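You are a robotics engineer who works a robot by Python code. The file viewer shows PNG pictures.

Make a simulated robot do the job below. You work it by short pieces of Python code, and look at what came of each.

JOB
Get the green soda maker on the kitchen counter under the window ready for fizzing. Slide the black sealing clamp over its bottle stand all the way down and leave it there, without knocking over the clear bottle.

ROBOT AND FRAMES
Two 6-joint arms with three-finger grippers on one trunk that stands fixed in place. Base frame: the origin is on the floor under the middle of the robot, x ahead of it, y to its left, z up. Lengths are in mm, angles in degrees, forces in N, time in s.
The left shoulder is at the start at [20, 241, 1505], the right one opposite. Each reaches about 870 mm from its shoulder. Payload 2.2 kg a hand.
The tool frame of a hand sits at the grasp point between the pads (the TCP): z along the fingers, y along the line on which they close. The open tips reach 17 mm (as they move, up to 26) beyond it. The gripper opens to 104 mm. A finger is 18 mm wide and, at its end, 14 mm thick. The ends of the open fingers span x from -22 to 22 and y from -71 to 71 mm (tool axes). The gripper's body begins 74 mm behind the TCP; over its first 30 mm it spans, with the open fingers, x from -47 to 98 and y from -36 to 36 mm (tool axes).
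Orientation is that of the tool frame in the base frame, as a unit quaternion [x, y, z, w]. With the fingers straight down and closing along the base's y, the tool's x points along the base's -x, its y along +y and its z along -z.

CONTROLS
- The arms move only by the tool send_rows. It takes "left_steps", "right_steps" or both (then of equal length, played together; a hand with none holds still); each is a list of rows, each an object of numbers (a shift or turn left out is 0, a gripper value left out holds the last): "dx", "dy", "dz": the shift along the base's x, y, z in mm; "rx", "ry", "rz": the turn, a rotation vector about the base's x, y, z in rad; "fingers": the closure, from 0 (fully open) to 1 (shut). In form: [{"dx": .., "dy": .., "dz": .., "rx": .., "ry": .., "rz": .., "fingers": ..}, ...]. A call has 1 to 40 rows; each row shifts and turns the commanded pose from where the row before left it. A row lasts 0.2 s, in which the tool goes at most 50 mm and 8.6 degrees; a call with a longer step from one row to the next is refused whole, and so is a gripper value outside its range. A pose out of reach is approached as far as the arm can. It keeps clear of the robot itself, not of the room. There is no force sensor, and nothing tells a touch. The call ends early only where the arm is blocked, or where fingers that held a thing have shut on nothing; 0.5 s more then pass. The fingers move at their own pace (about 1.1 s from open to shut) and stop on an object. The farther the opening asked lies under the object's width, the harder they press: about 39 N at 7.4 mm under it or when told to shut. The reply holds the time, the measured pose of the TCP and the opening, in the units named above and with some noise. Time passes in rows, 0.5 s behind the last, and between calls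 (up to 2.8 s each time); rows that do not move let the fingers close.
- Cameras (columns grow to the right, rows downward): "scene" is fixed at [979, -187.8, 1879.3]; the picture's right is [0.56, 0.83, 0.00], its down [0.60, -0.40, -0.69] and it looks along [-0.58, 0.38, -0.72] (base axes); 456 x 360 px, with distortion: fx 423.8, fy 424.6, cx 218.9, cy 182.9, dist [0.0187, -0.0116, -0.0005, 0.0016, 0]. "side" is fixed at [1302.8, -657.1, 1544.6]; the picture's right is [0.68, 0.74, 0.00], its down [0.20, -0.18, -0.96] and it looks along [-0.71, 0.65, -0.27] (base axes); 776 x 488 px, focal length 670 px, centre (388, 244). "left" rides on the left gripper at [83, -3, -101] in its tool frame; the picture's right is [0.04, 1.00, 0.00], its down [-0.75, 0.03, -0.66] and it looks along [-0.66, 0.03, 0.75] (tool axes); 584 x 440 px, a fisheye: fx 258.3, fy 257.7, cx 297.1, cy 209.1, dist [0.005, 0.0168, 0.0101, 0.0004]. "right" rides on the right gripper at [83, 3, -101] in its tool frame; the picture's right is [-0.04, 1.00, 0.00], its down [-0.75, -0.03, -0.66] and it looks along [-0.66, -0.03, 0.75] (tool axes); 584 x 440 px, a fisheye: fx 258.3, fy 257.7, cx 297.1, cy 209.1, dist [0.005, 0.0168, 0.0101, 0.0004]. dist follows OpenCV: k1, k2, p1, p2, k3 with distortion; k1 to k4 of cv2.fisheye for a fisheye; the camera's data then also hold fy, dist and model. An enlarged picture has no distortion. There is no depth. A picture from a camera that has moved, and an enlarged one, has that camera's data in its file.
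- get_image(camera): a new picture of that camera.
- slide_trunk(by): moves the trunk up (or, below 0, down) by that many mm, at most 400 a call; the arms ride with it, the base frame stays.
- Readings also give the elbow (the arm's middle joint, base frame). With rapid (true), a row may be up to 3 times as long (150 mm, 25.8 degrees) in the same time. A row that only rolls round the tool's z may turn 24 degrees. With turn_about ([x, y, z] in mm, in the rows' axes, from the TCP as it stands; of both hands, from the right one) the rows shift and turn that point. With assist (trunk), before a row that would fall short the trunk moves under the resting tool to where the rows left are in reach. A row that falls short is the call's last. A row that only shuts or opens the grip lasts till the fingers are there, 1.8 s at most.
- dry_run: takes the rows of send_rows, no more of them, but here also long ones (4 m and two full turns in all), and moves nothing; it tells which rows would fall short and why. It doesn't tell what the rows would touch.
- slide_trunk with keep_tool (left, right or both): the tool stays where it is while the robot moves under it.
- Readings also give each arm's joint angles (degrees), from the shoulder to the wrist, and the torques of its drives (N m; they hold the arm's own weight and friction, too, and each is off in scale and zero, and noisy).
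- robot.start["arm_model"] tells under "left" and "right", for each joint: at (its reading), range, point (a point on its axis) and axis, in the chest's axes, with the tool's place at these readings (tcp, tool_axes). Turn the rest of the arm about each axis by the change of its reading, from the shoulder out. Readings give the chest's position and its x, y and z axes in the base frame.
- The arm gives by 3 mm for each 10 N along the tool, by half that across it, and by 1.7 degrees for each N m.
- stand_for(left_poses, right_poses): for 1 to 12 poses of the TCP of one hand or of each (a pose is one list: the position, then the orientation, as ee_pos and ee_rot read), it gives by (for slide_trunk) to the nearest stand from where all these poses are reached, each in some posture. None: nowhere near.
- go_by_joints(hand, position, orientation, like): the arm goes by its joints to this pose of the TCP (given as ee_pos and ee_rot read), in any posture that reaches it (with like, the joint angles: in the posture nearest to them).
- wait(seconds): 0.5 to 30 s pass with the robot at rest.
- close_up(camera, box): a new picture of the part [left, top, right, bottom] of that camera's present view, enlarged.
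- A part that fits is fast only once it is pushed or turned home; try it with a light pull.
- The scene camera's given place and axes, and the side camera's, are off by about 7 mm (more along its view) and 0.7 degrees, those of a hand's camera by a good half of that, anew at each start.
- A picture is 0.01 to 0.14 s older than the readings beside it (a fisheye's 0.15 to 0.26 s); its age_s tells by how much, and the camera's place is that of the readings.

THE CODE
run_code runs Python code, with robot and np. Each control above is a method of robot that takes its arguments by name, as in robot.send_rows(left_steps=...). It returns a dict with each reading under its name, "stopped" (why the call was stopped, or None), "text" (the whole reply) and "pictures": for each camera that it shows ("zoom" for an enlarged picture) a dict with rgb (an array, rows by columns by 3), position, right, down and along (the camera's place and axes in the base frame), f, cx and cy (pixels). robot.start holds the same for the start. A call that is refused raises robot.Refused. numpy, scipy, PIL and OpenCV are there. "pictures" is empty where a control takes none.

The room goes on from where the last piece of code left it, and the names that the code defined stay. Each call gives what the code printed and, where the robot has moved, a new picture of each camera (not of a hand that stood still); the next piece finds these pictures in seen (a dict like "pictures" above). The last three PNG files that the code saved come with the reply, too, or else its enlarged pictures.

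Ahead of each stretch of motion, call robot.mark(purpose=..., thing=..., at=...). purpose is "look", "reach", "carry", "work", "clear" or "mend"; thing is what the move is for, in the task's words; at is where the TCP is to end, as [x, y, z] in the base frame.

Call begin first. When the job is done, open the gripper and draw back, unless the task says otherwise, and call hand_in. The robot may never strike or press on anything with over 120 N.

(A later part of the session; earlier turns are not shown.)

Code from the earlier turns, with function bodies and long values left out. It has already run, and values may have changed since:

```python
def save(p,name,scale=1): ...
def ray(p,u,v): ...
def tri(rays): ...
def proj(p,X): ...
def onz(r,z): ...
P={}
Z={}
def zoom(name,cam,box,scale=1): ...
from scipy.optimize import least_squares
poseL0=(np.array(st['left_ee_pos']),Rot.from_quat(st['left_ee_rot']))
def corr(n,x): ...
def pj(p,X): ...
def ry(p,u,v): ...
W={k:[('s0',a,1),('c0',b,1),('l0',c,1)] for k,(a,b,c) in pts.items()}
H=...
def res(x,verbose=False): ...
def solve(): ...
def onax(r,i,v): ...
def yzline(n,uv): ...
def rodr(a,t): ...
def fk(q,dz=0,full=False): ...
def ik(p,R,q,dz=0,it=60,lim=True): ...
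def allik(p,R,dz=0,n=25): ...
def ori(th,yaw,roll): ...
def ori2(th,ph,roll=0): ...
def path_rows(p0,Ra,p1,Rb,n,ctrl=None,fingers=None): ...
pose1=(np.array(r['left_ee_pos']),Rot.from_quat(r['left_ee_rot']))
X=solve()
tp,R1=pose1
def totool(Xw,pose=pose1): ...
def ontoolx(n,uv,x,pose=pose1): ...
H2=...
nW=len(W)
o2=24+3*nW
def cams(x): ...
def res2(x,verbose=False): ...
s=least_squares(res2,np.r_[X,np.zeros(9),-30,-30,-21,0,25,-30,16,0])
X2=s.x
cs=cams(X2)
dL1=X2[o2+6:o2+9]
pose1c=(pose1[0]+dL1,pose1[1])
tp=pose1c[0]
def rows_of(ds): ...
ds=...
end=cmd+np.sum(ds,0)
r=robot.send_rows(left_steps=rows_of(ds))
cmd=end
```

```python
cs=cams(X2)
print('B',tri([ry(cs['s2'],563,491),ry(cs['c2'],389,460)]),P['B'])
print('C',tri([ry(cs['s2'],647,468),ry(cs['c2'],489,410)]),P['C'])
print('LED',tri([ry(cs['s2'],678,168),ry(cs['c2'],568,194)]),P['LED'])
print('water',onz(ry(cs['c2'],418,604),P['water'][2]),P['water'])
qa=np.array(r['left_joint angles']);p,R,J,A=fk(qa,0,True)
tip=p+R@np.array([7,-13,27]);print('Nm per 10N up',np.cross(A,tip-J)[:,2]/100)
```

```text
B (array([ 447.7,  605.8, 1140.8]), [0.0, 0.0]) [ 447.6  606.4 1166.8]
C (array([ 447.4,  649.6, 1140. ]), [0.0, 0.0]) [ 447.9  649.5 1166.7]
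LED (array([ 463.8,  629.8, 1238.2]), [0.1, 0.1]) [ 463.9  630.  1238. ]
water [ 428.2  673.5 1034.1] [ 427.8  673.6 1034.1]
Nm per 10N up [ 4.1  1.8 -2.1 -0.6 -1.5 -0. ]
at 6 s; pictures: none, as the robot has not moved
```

```python
ds=[(0,0.5,-2),(0,0.5,-3),(0,0.5,-2)]
end=cmd+np.sum(ds,0)
robot.mark(purpose='work',thing='black sealing clamp of the soda maker',at=[float(v) for v in end])
r=robot.send_rows(left_steps=rows_of(ds));print(r['text']);cmd=end;print(cmd)
zoom('s3','side',[490,180,600,275],1.5)
zoom('c3','scene',[315,90,395,170],2)
zoom('l3','left',[230,50,390,220],2)
```

```text
clock: 6.7
left_ee_pos: [425.6, 601.5, 1165.7]
left_ee_rot: [0.054, 0.908, 0.398, 0.121]
left_grip_width: 0.1
left_joint angles: [-61.2, 134.8, 0.0, 103.7, 43.1, -54.9, 77.5]
left_joint torques: [10.42, 4.21, 0.85, -1.07, 0.14, 0.65, 0.05]
left_elbow: [247.2, 483.4, 1594.3]
right_ee_pos: [515.6, -243.1, 1116.6]
right_ee_rot: [-0.001, 1.0, 0.0, 0.001]
right_grip_width: 104.0
right_joint angles: [29.4, 0.0, 0.0, 85.8, 0.0, -115.2, 0.0]
right_joint torques: [19.3, -1.19, 0.54, 7.5, 0.31, 0.13, 0.45]
right_elbow: [215.3, -237.8, 1220.8]
left joints allow a turn about the tool's z of: [250.0, -90.0]
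trunk travel left (down, up): [-697.0, 45.0]
chest position: [0.4, -0.8, 1505.5]
chest axes: [[1.0, 0.0, -0.0001], [0.0, 1.0, 0.0009], [0.0001, -0.0009, 1.0]]
[ 424.1  604.1 1159.5]
at 7 s; pictures: scene, side, s3.png, c3.png, l3.png
```

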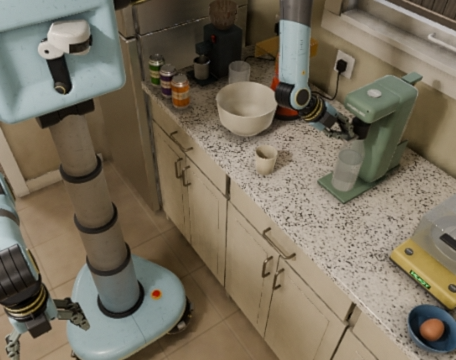

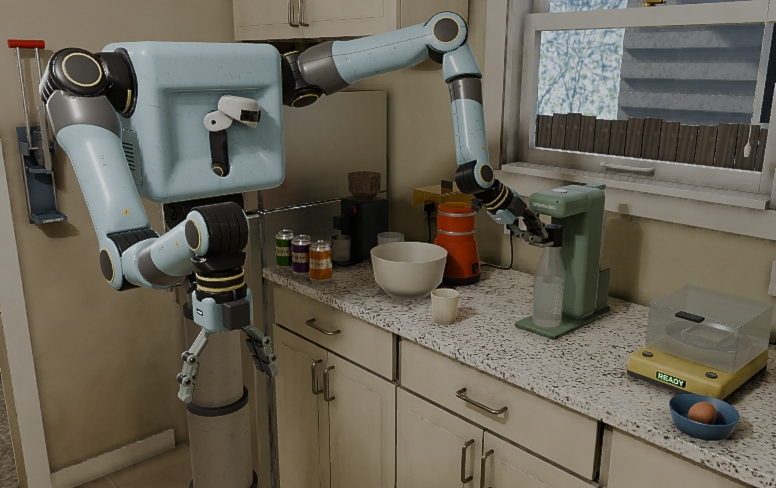

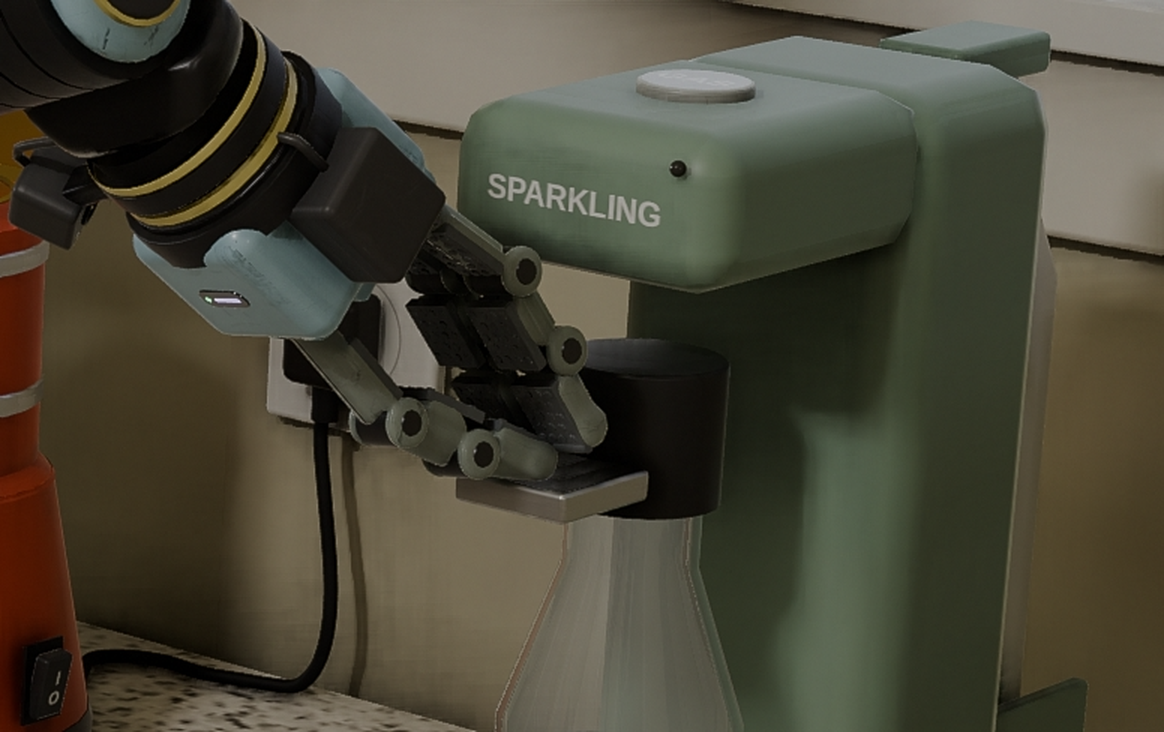

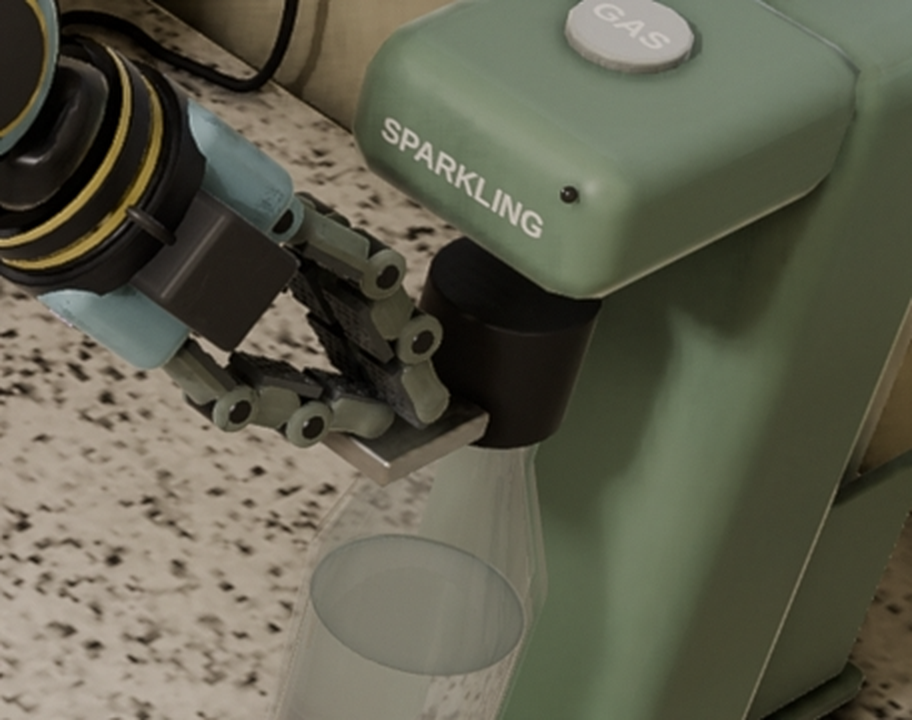

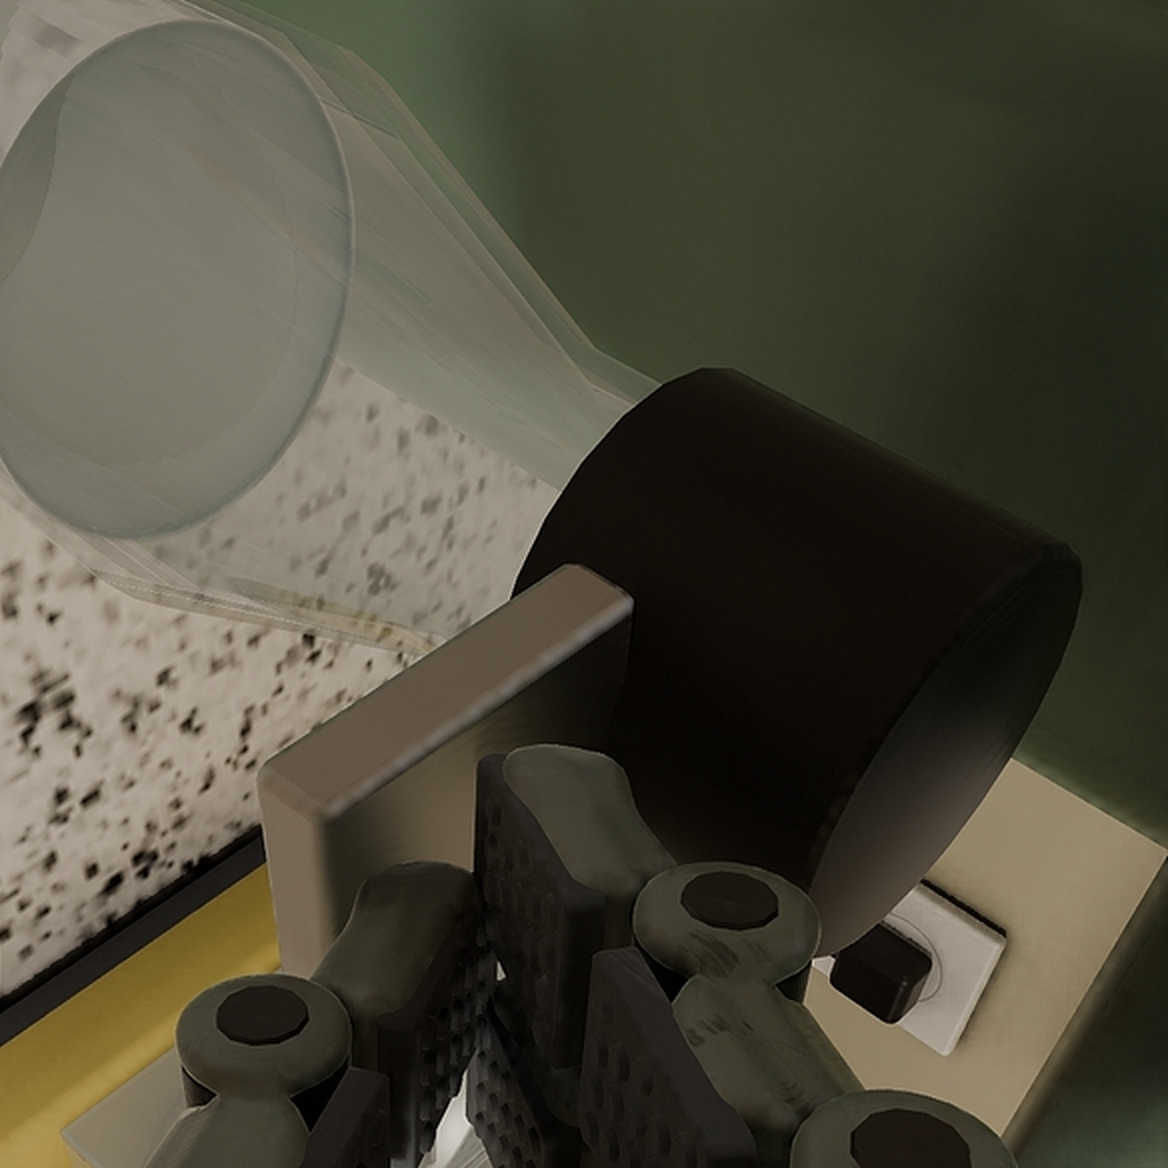

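```python
cs=cams(X2)
print('B',tri([ry(cs['s3'],563,496),ry(cs['c3'],388,464)]),'C',tri([ry(cs['s3'],647,473),ry(cs['c3'],487,414)]))
def fitcyl(obs,c0):
    def f(x):
        o=[]
        for n,uv in obs:
            p,d=ry(cs[n],*uv);d=d[:2]/np.linalg.norm(d[:2]);w=x[:2]-p[:2]
            o.append(abs(w[0]*d[1]-w[1]*d[0])-x[2])
        return o
    s=least_squares(f,c0);return s.x,s.fun
print('clamp',fitcyl([('s0',(424,370)),('s0',(696,370)),('c0',(360,235)),('c0',(592,345)),('l0',(775,515)),('l0',(515,790)),('l1',(780,235)),('l1',(670,555))],[428,673,26]))
print('neck',fitcyl([('s0',(432,650)),('s0',(651,650)),('l1',(520,143)),('l1',(430,368)),('l0',(590,415)),('c0',(521,490))],[428,673,21]))
def fitz(obs,c,R):
    o=[]
    for n,uv in obs:
        zs=np.arange(1105,1210,.1);p,d=ry(cs[n],*uv)
        e=np.array([np.linalg.norm(onz((p,d),z)[:2]-c)-R for z in zs])
        o.append(zs[np.where(np.diff(np.sign(e)))[0]])
    return o
print('mouth z',fitz([('s0',(543,635)),('s0',(543,581)),('c0',(440,511)),('l0',(490,443))],np.array([428,673.6]),20.7))
print('clamp bottom z at start',fitz([('s0',(570,499)),('c0',(490,417)),('l0',(610,499)),('l1',(600,250))],np.array([428.5,673.6]),26))
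zoom('s4','side',[525,225,580,262],1.5)
```

```text
B (array([ 447.7,  605.9, 1139.3]), [0.0, 0.0]) C (array([ 447.4,  649.5, 1138.5]), [0.2, 0.2])
clamp (array([428.8, 672.5,  25.6]), array([ 0.1, -0.1, -0. ,  0.1, -0.1,  0.2,  0.1, -0.2]))
neck (array([428.9, 672.8,  20.7]), array([ 0.3, -0.1, -0.3, -0.3, -0. ,  0.3]))
mouth z [array([1110.5, 1121.7]), array([1121.6, 1132.5]), array([1120.2]), array([1120.9])]
clamp bottom z at start [array([1137.4, 1150.5]), array([1115.3, 1150.3]), array([1106.9, 1150.3]), array([1121. , 1151.4])]
at 7 s; pictures: s4.png
```

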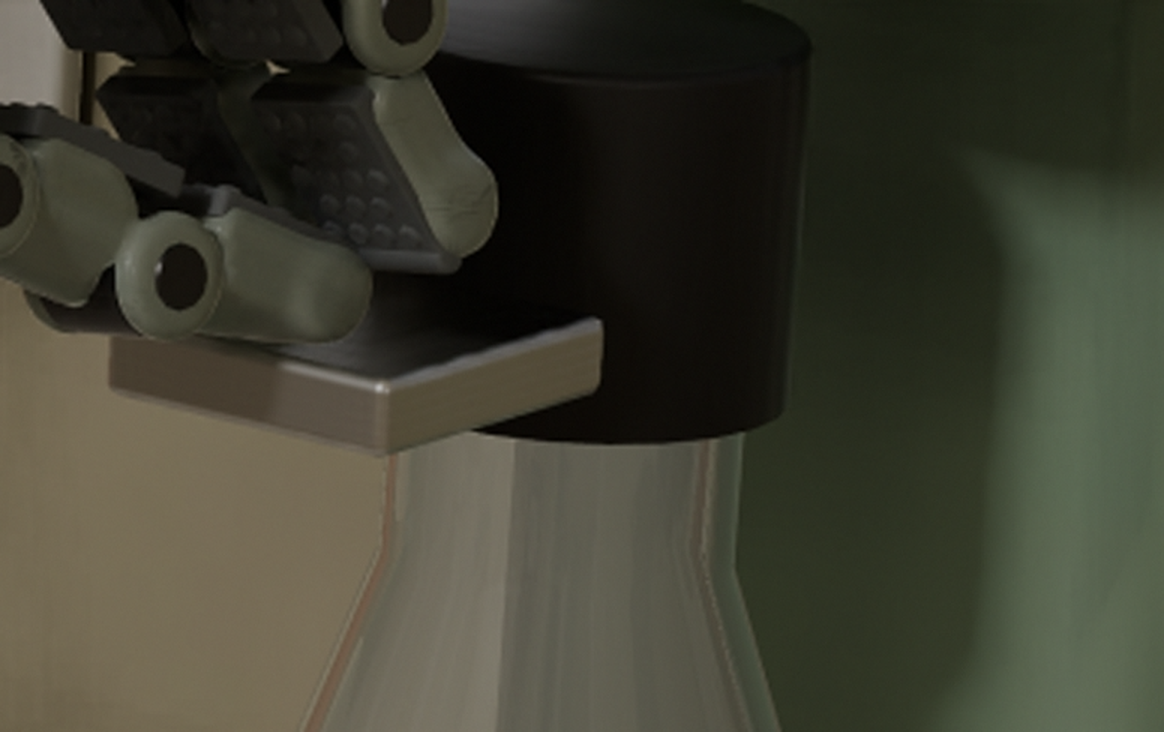

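```python
ds=[(0,1,-3),(0,1,-3)]
end=cmd+np.sum(ds,0)
robot.mark(purpose='work',thing='black sealing clamp of the soda maker',at=[float(v) for v in end])
r=robot.send_rows(left_steps=rows_of(ds));print(r['text']);cmd=end;print(cmd)
zoom('s5','side',[525,225,580,262],1.5)
zoom('c5','scene',[315,90,395,170],2)
```

```text
clock: 7.4
left_ee_pos: [425.5, 601.9, 1164.8]
left_ee_rot: [0.054, 0.907, 0.4, 0.122]
left_grip_width: 0.1
left_joint angles: [-62.1, 135.3, 0.0, 103.0, 43.1, -54.6, 78.0]
left_joint torques: [7.68, 2.45, 0.64, -0.59, 0.47, 1.94, 0.06]
left_elbow: [251.0, 482.4, 1594.6]
right_ee_pos: [513.7, -243.0, 1116.2]
right_ee_rot: [-0.001, 1.0, 0.001, 0.001]
right_grip_width: 104.0
right_joint angles: [29.4, 0.0, 0.0, 85.8, 0.0, -115.2, 0.0]
right_joint torques: [19.33, -0.74, 0.67, 7.51, 0.31, 0.09, 0.46]
right_elbow: [215.3, -237.8, 1220.8]
left joints allow a turn about the tool's z of: [250.0, -90.0]
trunk travel left (down, up): [-697.0, 45.0]
chest position: [-1.4, -2.9, 1504.3]
chest axes: [[1.0, 0.0, 0.0009], [0.0, 1.0, 0.0025], [-0.0009, -0.0025, 1.0]]
[ 424.1  606.1 1153.5]
at 7 s; pictures: scene, side, s5.png, c5.png
```

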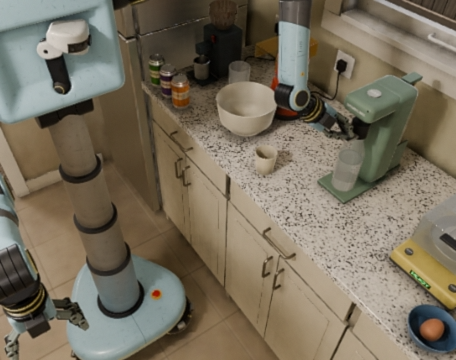

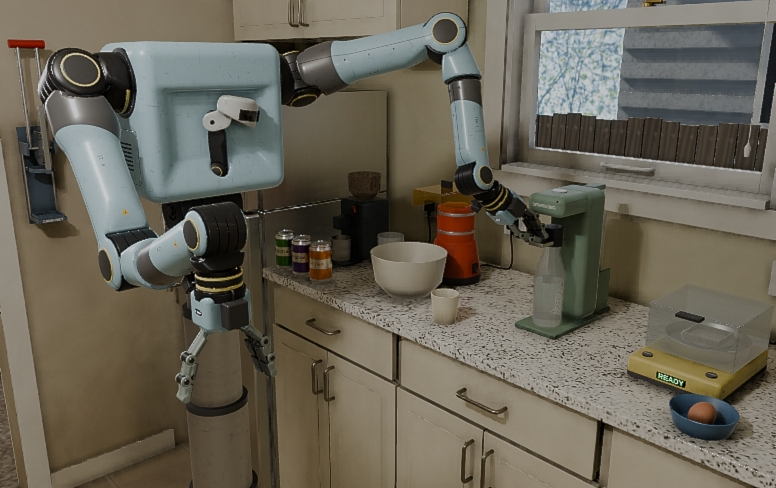

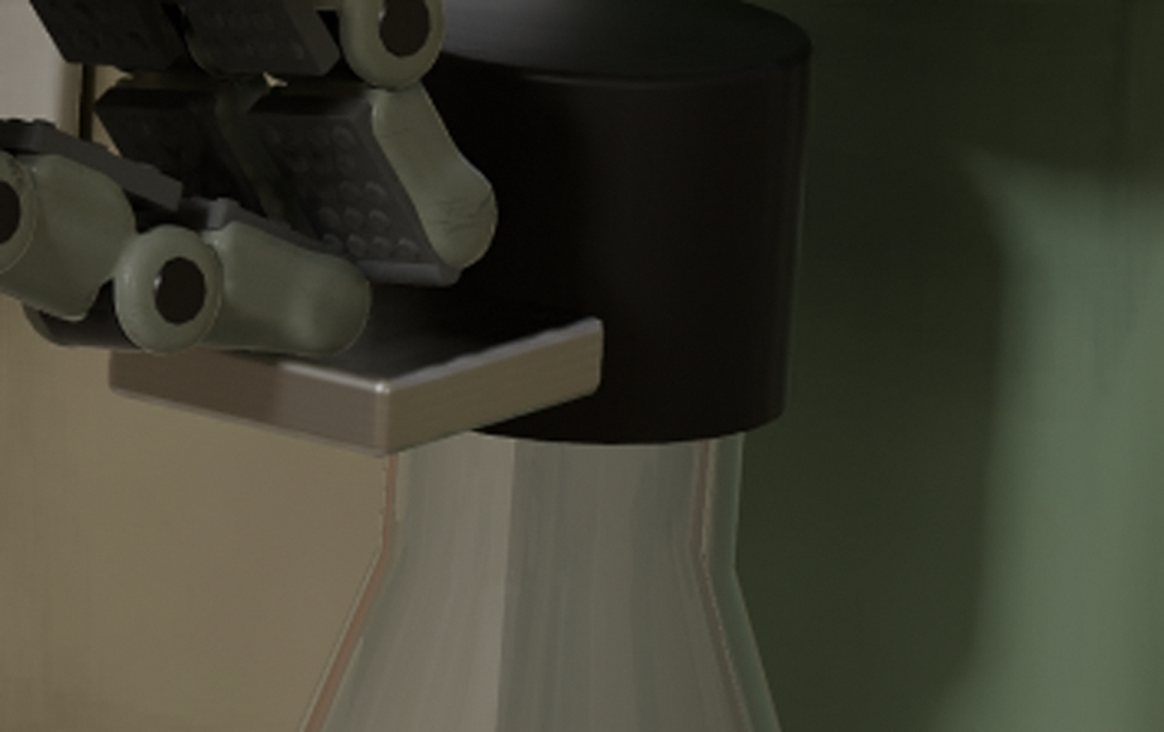

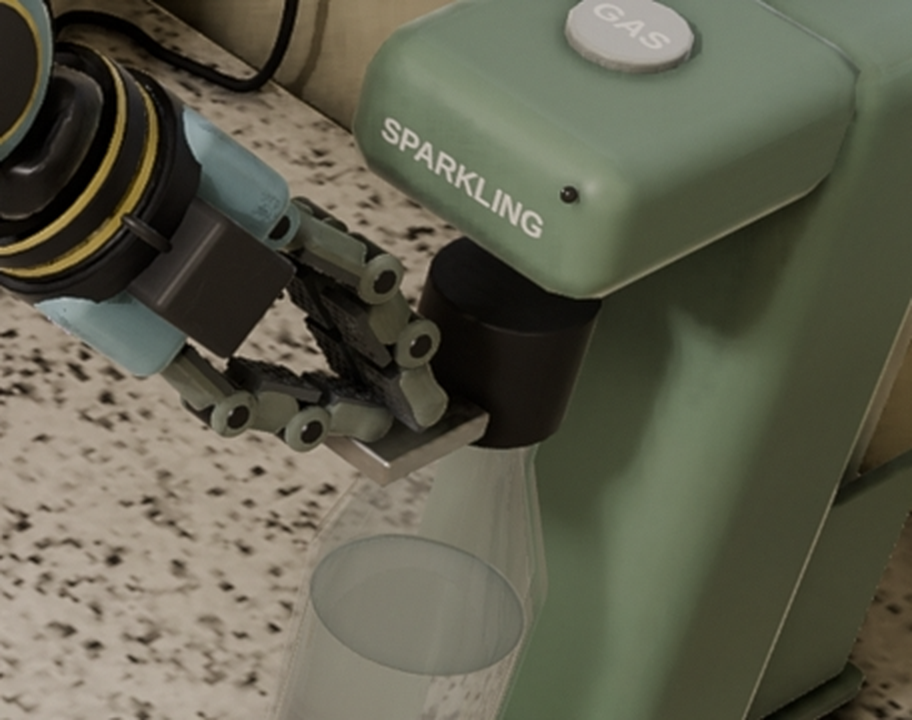

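```python
ds=[(0,-3,9),(-1,-6,13),(-4,-15,16),(-7,-22,20),(-8,-24,22),(-8,-22,21),(-6,-17,16),(-4,-11,10),(-2,-5,5)]
rows=rows_of(ds)
for row in rows[4:]: row['fingers']=0.0
end=cmd+np.sum(ds,0)
d=robot.dry_run(left_steps=rows);print(d['text'])
if 'fall short:' not in d['text']:
    robot.mark(purpose='clear',thing='black sealing clamp of the soda maker',at=[float(v) for v in end])
    r=robot.send_rows(left_steps=rows);print(r['text']);cmd=end
    zoom('s6','side',[525,225,580,262],1.5)
    zoom('s7','side',[440,150,640,345],1.5)
```

```text
every row is in reach
clock: 9.5
left_ee_pos: [386.0, 482.8, 1286.6]
left_ee_rot: [0.053, 0.908, 0.396, 0.123]
left_grip_width: 104.1
left_joint angles: [-38.8, 145.3, 0.0, 130.8, 57.4, -67.1, 80.5]
left_joint torques: [13.38, 7.19, 0.7, -2.17, -0.3, -1.17, -0.01]
left_elbow: [219.2, 437.3, 1706.2]
right_ee_pos: [516.0, -242.6, 1117.3]
right_ee_rot: [-0.001, 1.0, 0.0, 0.0]
right_grip_width: 104.0
right_joint angles: [29.5, 0.0, 0.0, 85.8, 0.0, -115.2, 0.0]
right_joint torques: [19.14, -0.57, 0.31, 7.73, 0.4, 0.04, 0.47]
right_elbow: [215.3, -237.8, 1220.8]
left joints allow a turn about the tool's z of: [250.0, -90.0]
trunk travel left (down, up): [-697.0, 45.0]
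chest position: [1.1, -0.1, 1506.0]
chest axes: [[1.0, 0.0, -0.0008], [0.0, 1.0, -0.0001], [0.0008, 0.0001, 1.0]]
at 10 s; pictures: scene, left, side, s6.png, s7.png
```

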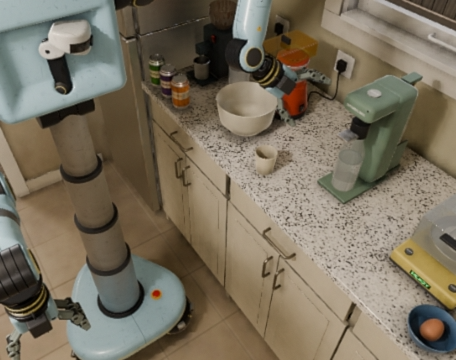

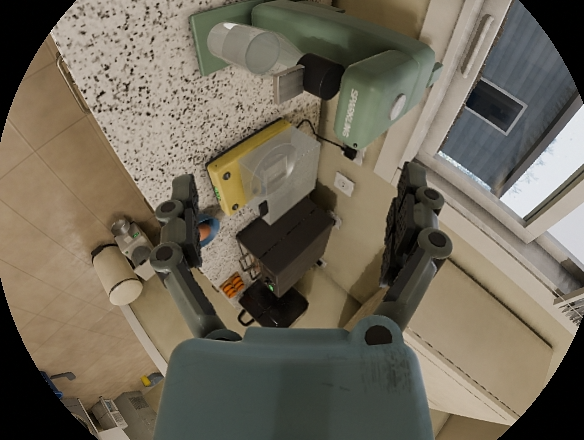

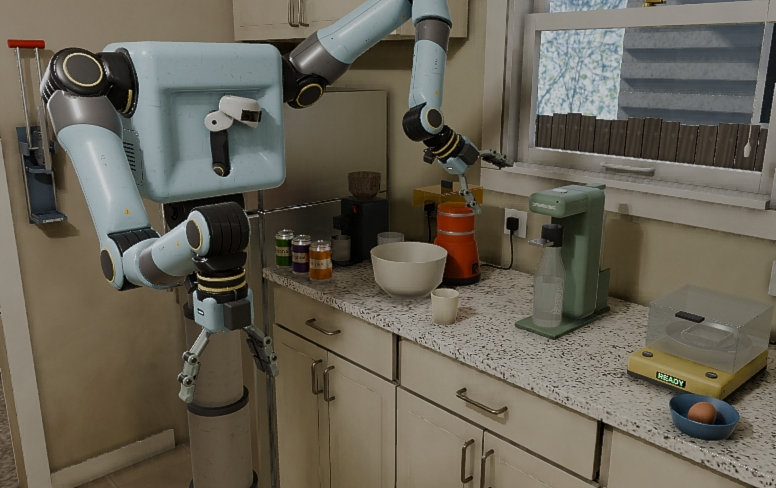

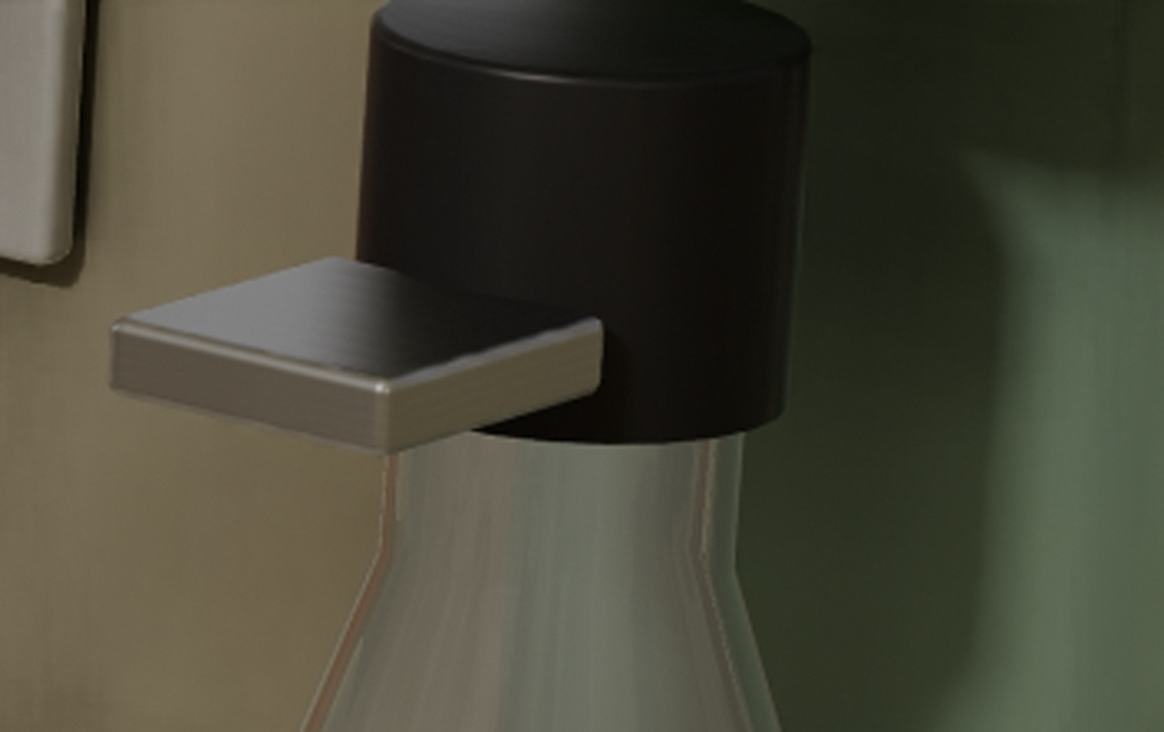

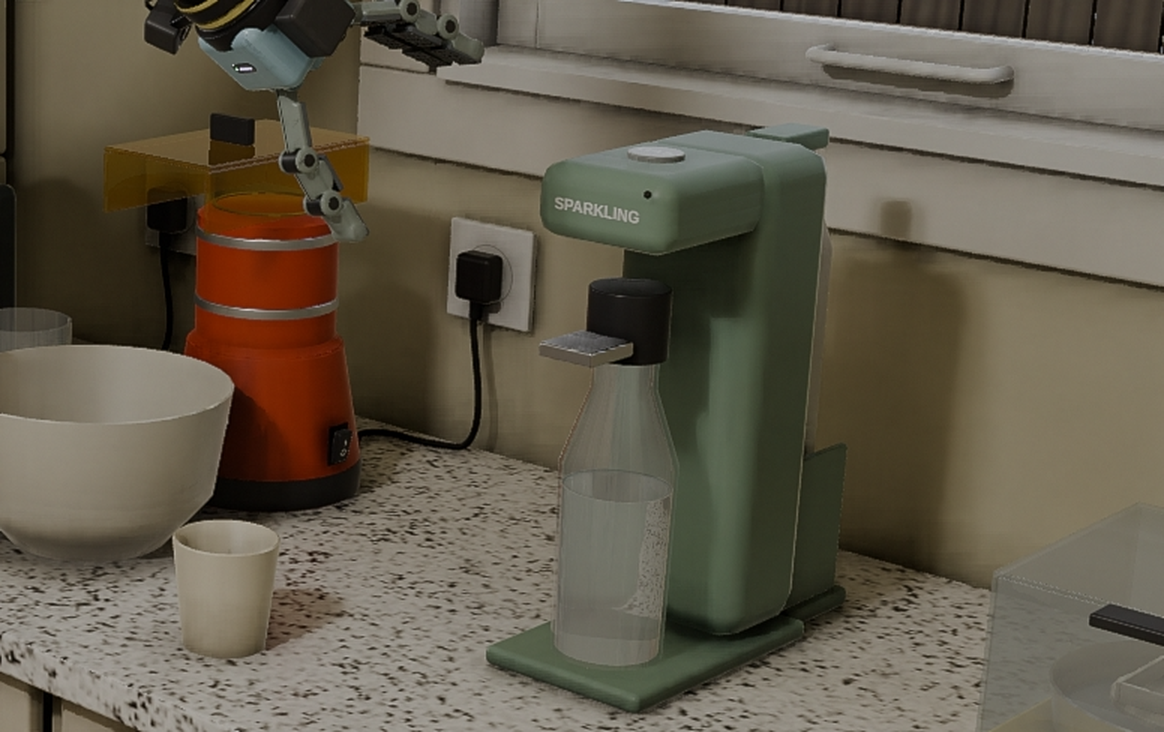

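Request:
hand_in()

```text
Handed in.
```

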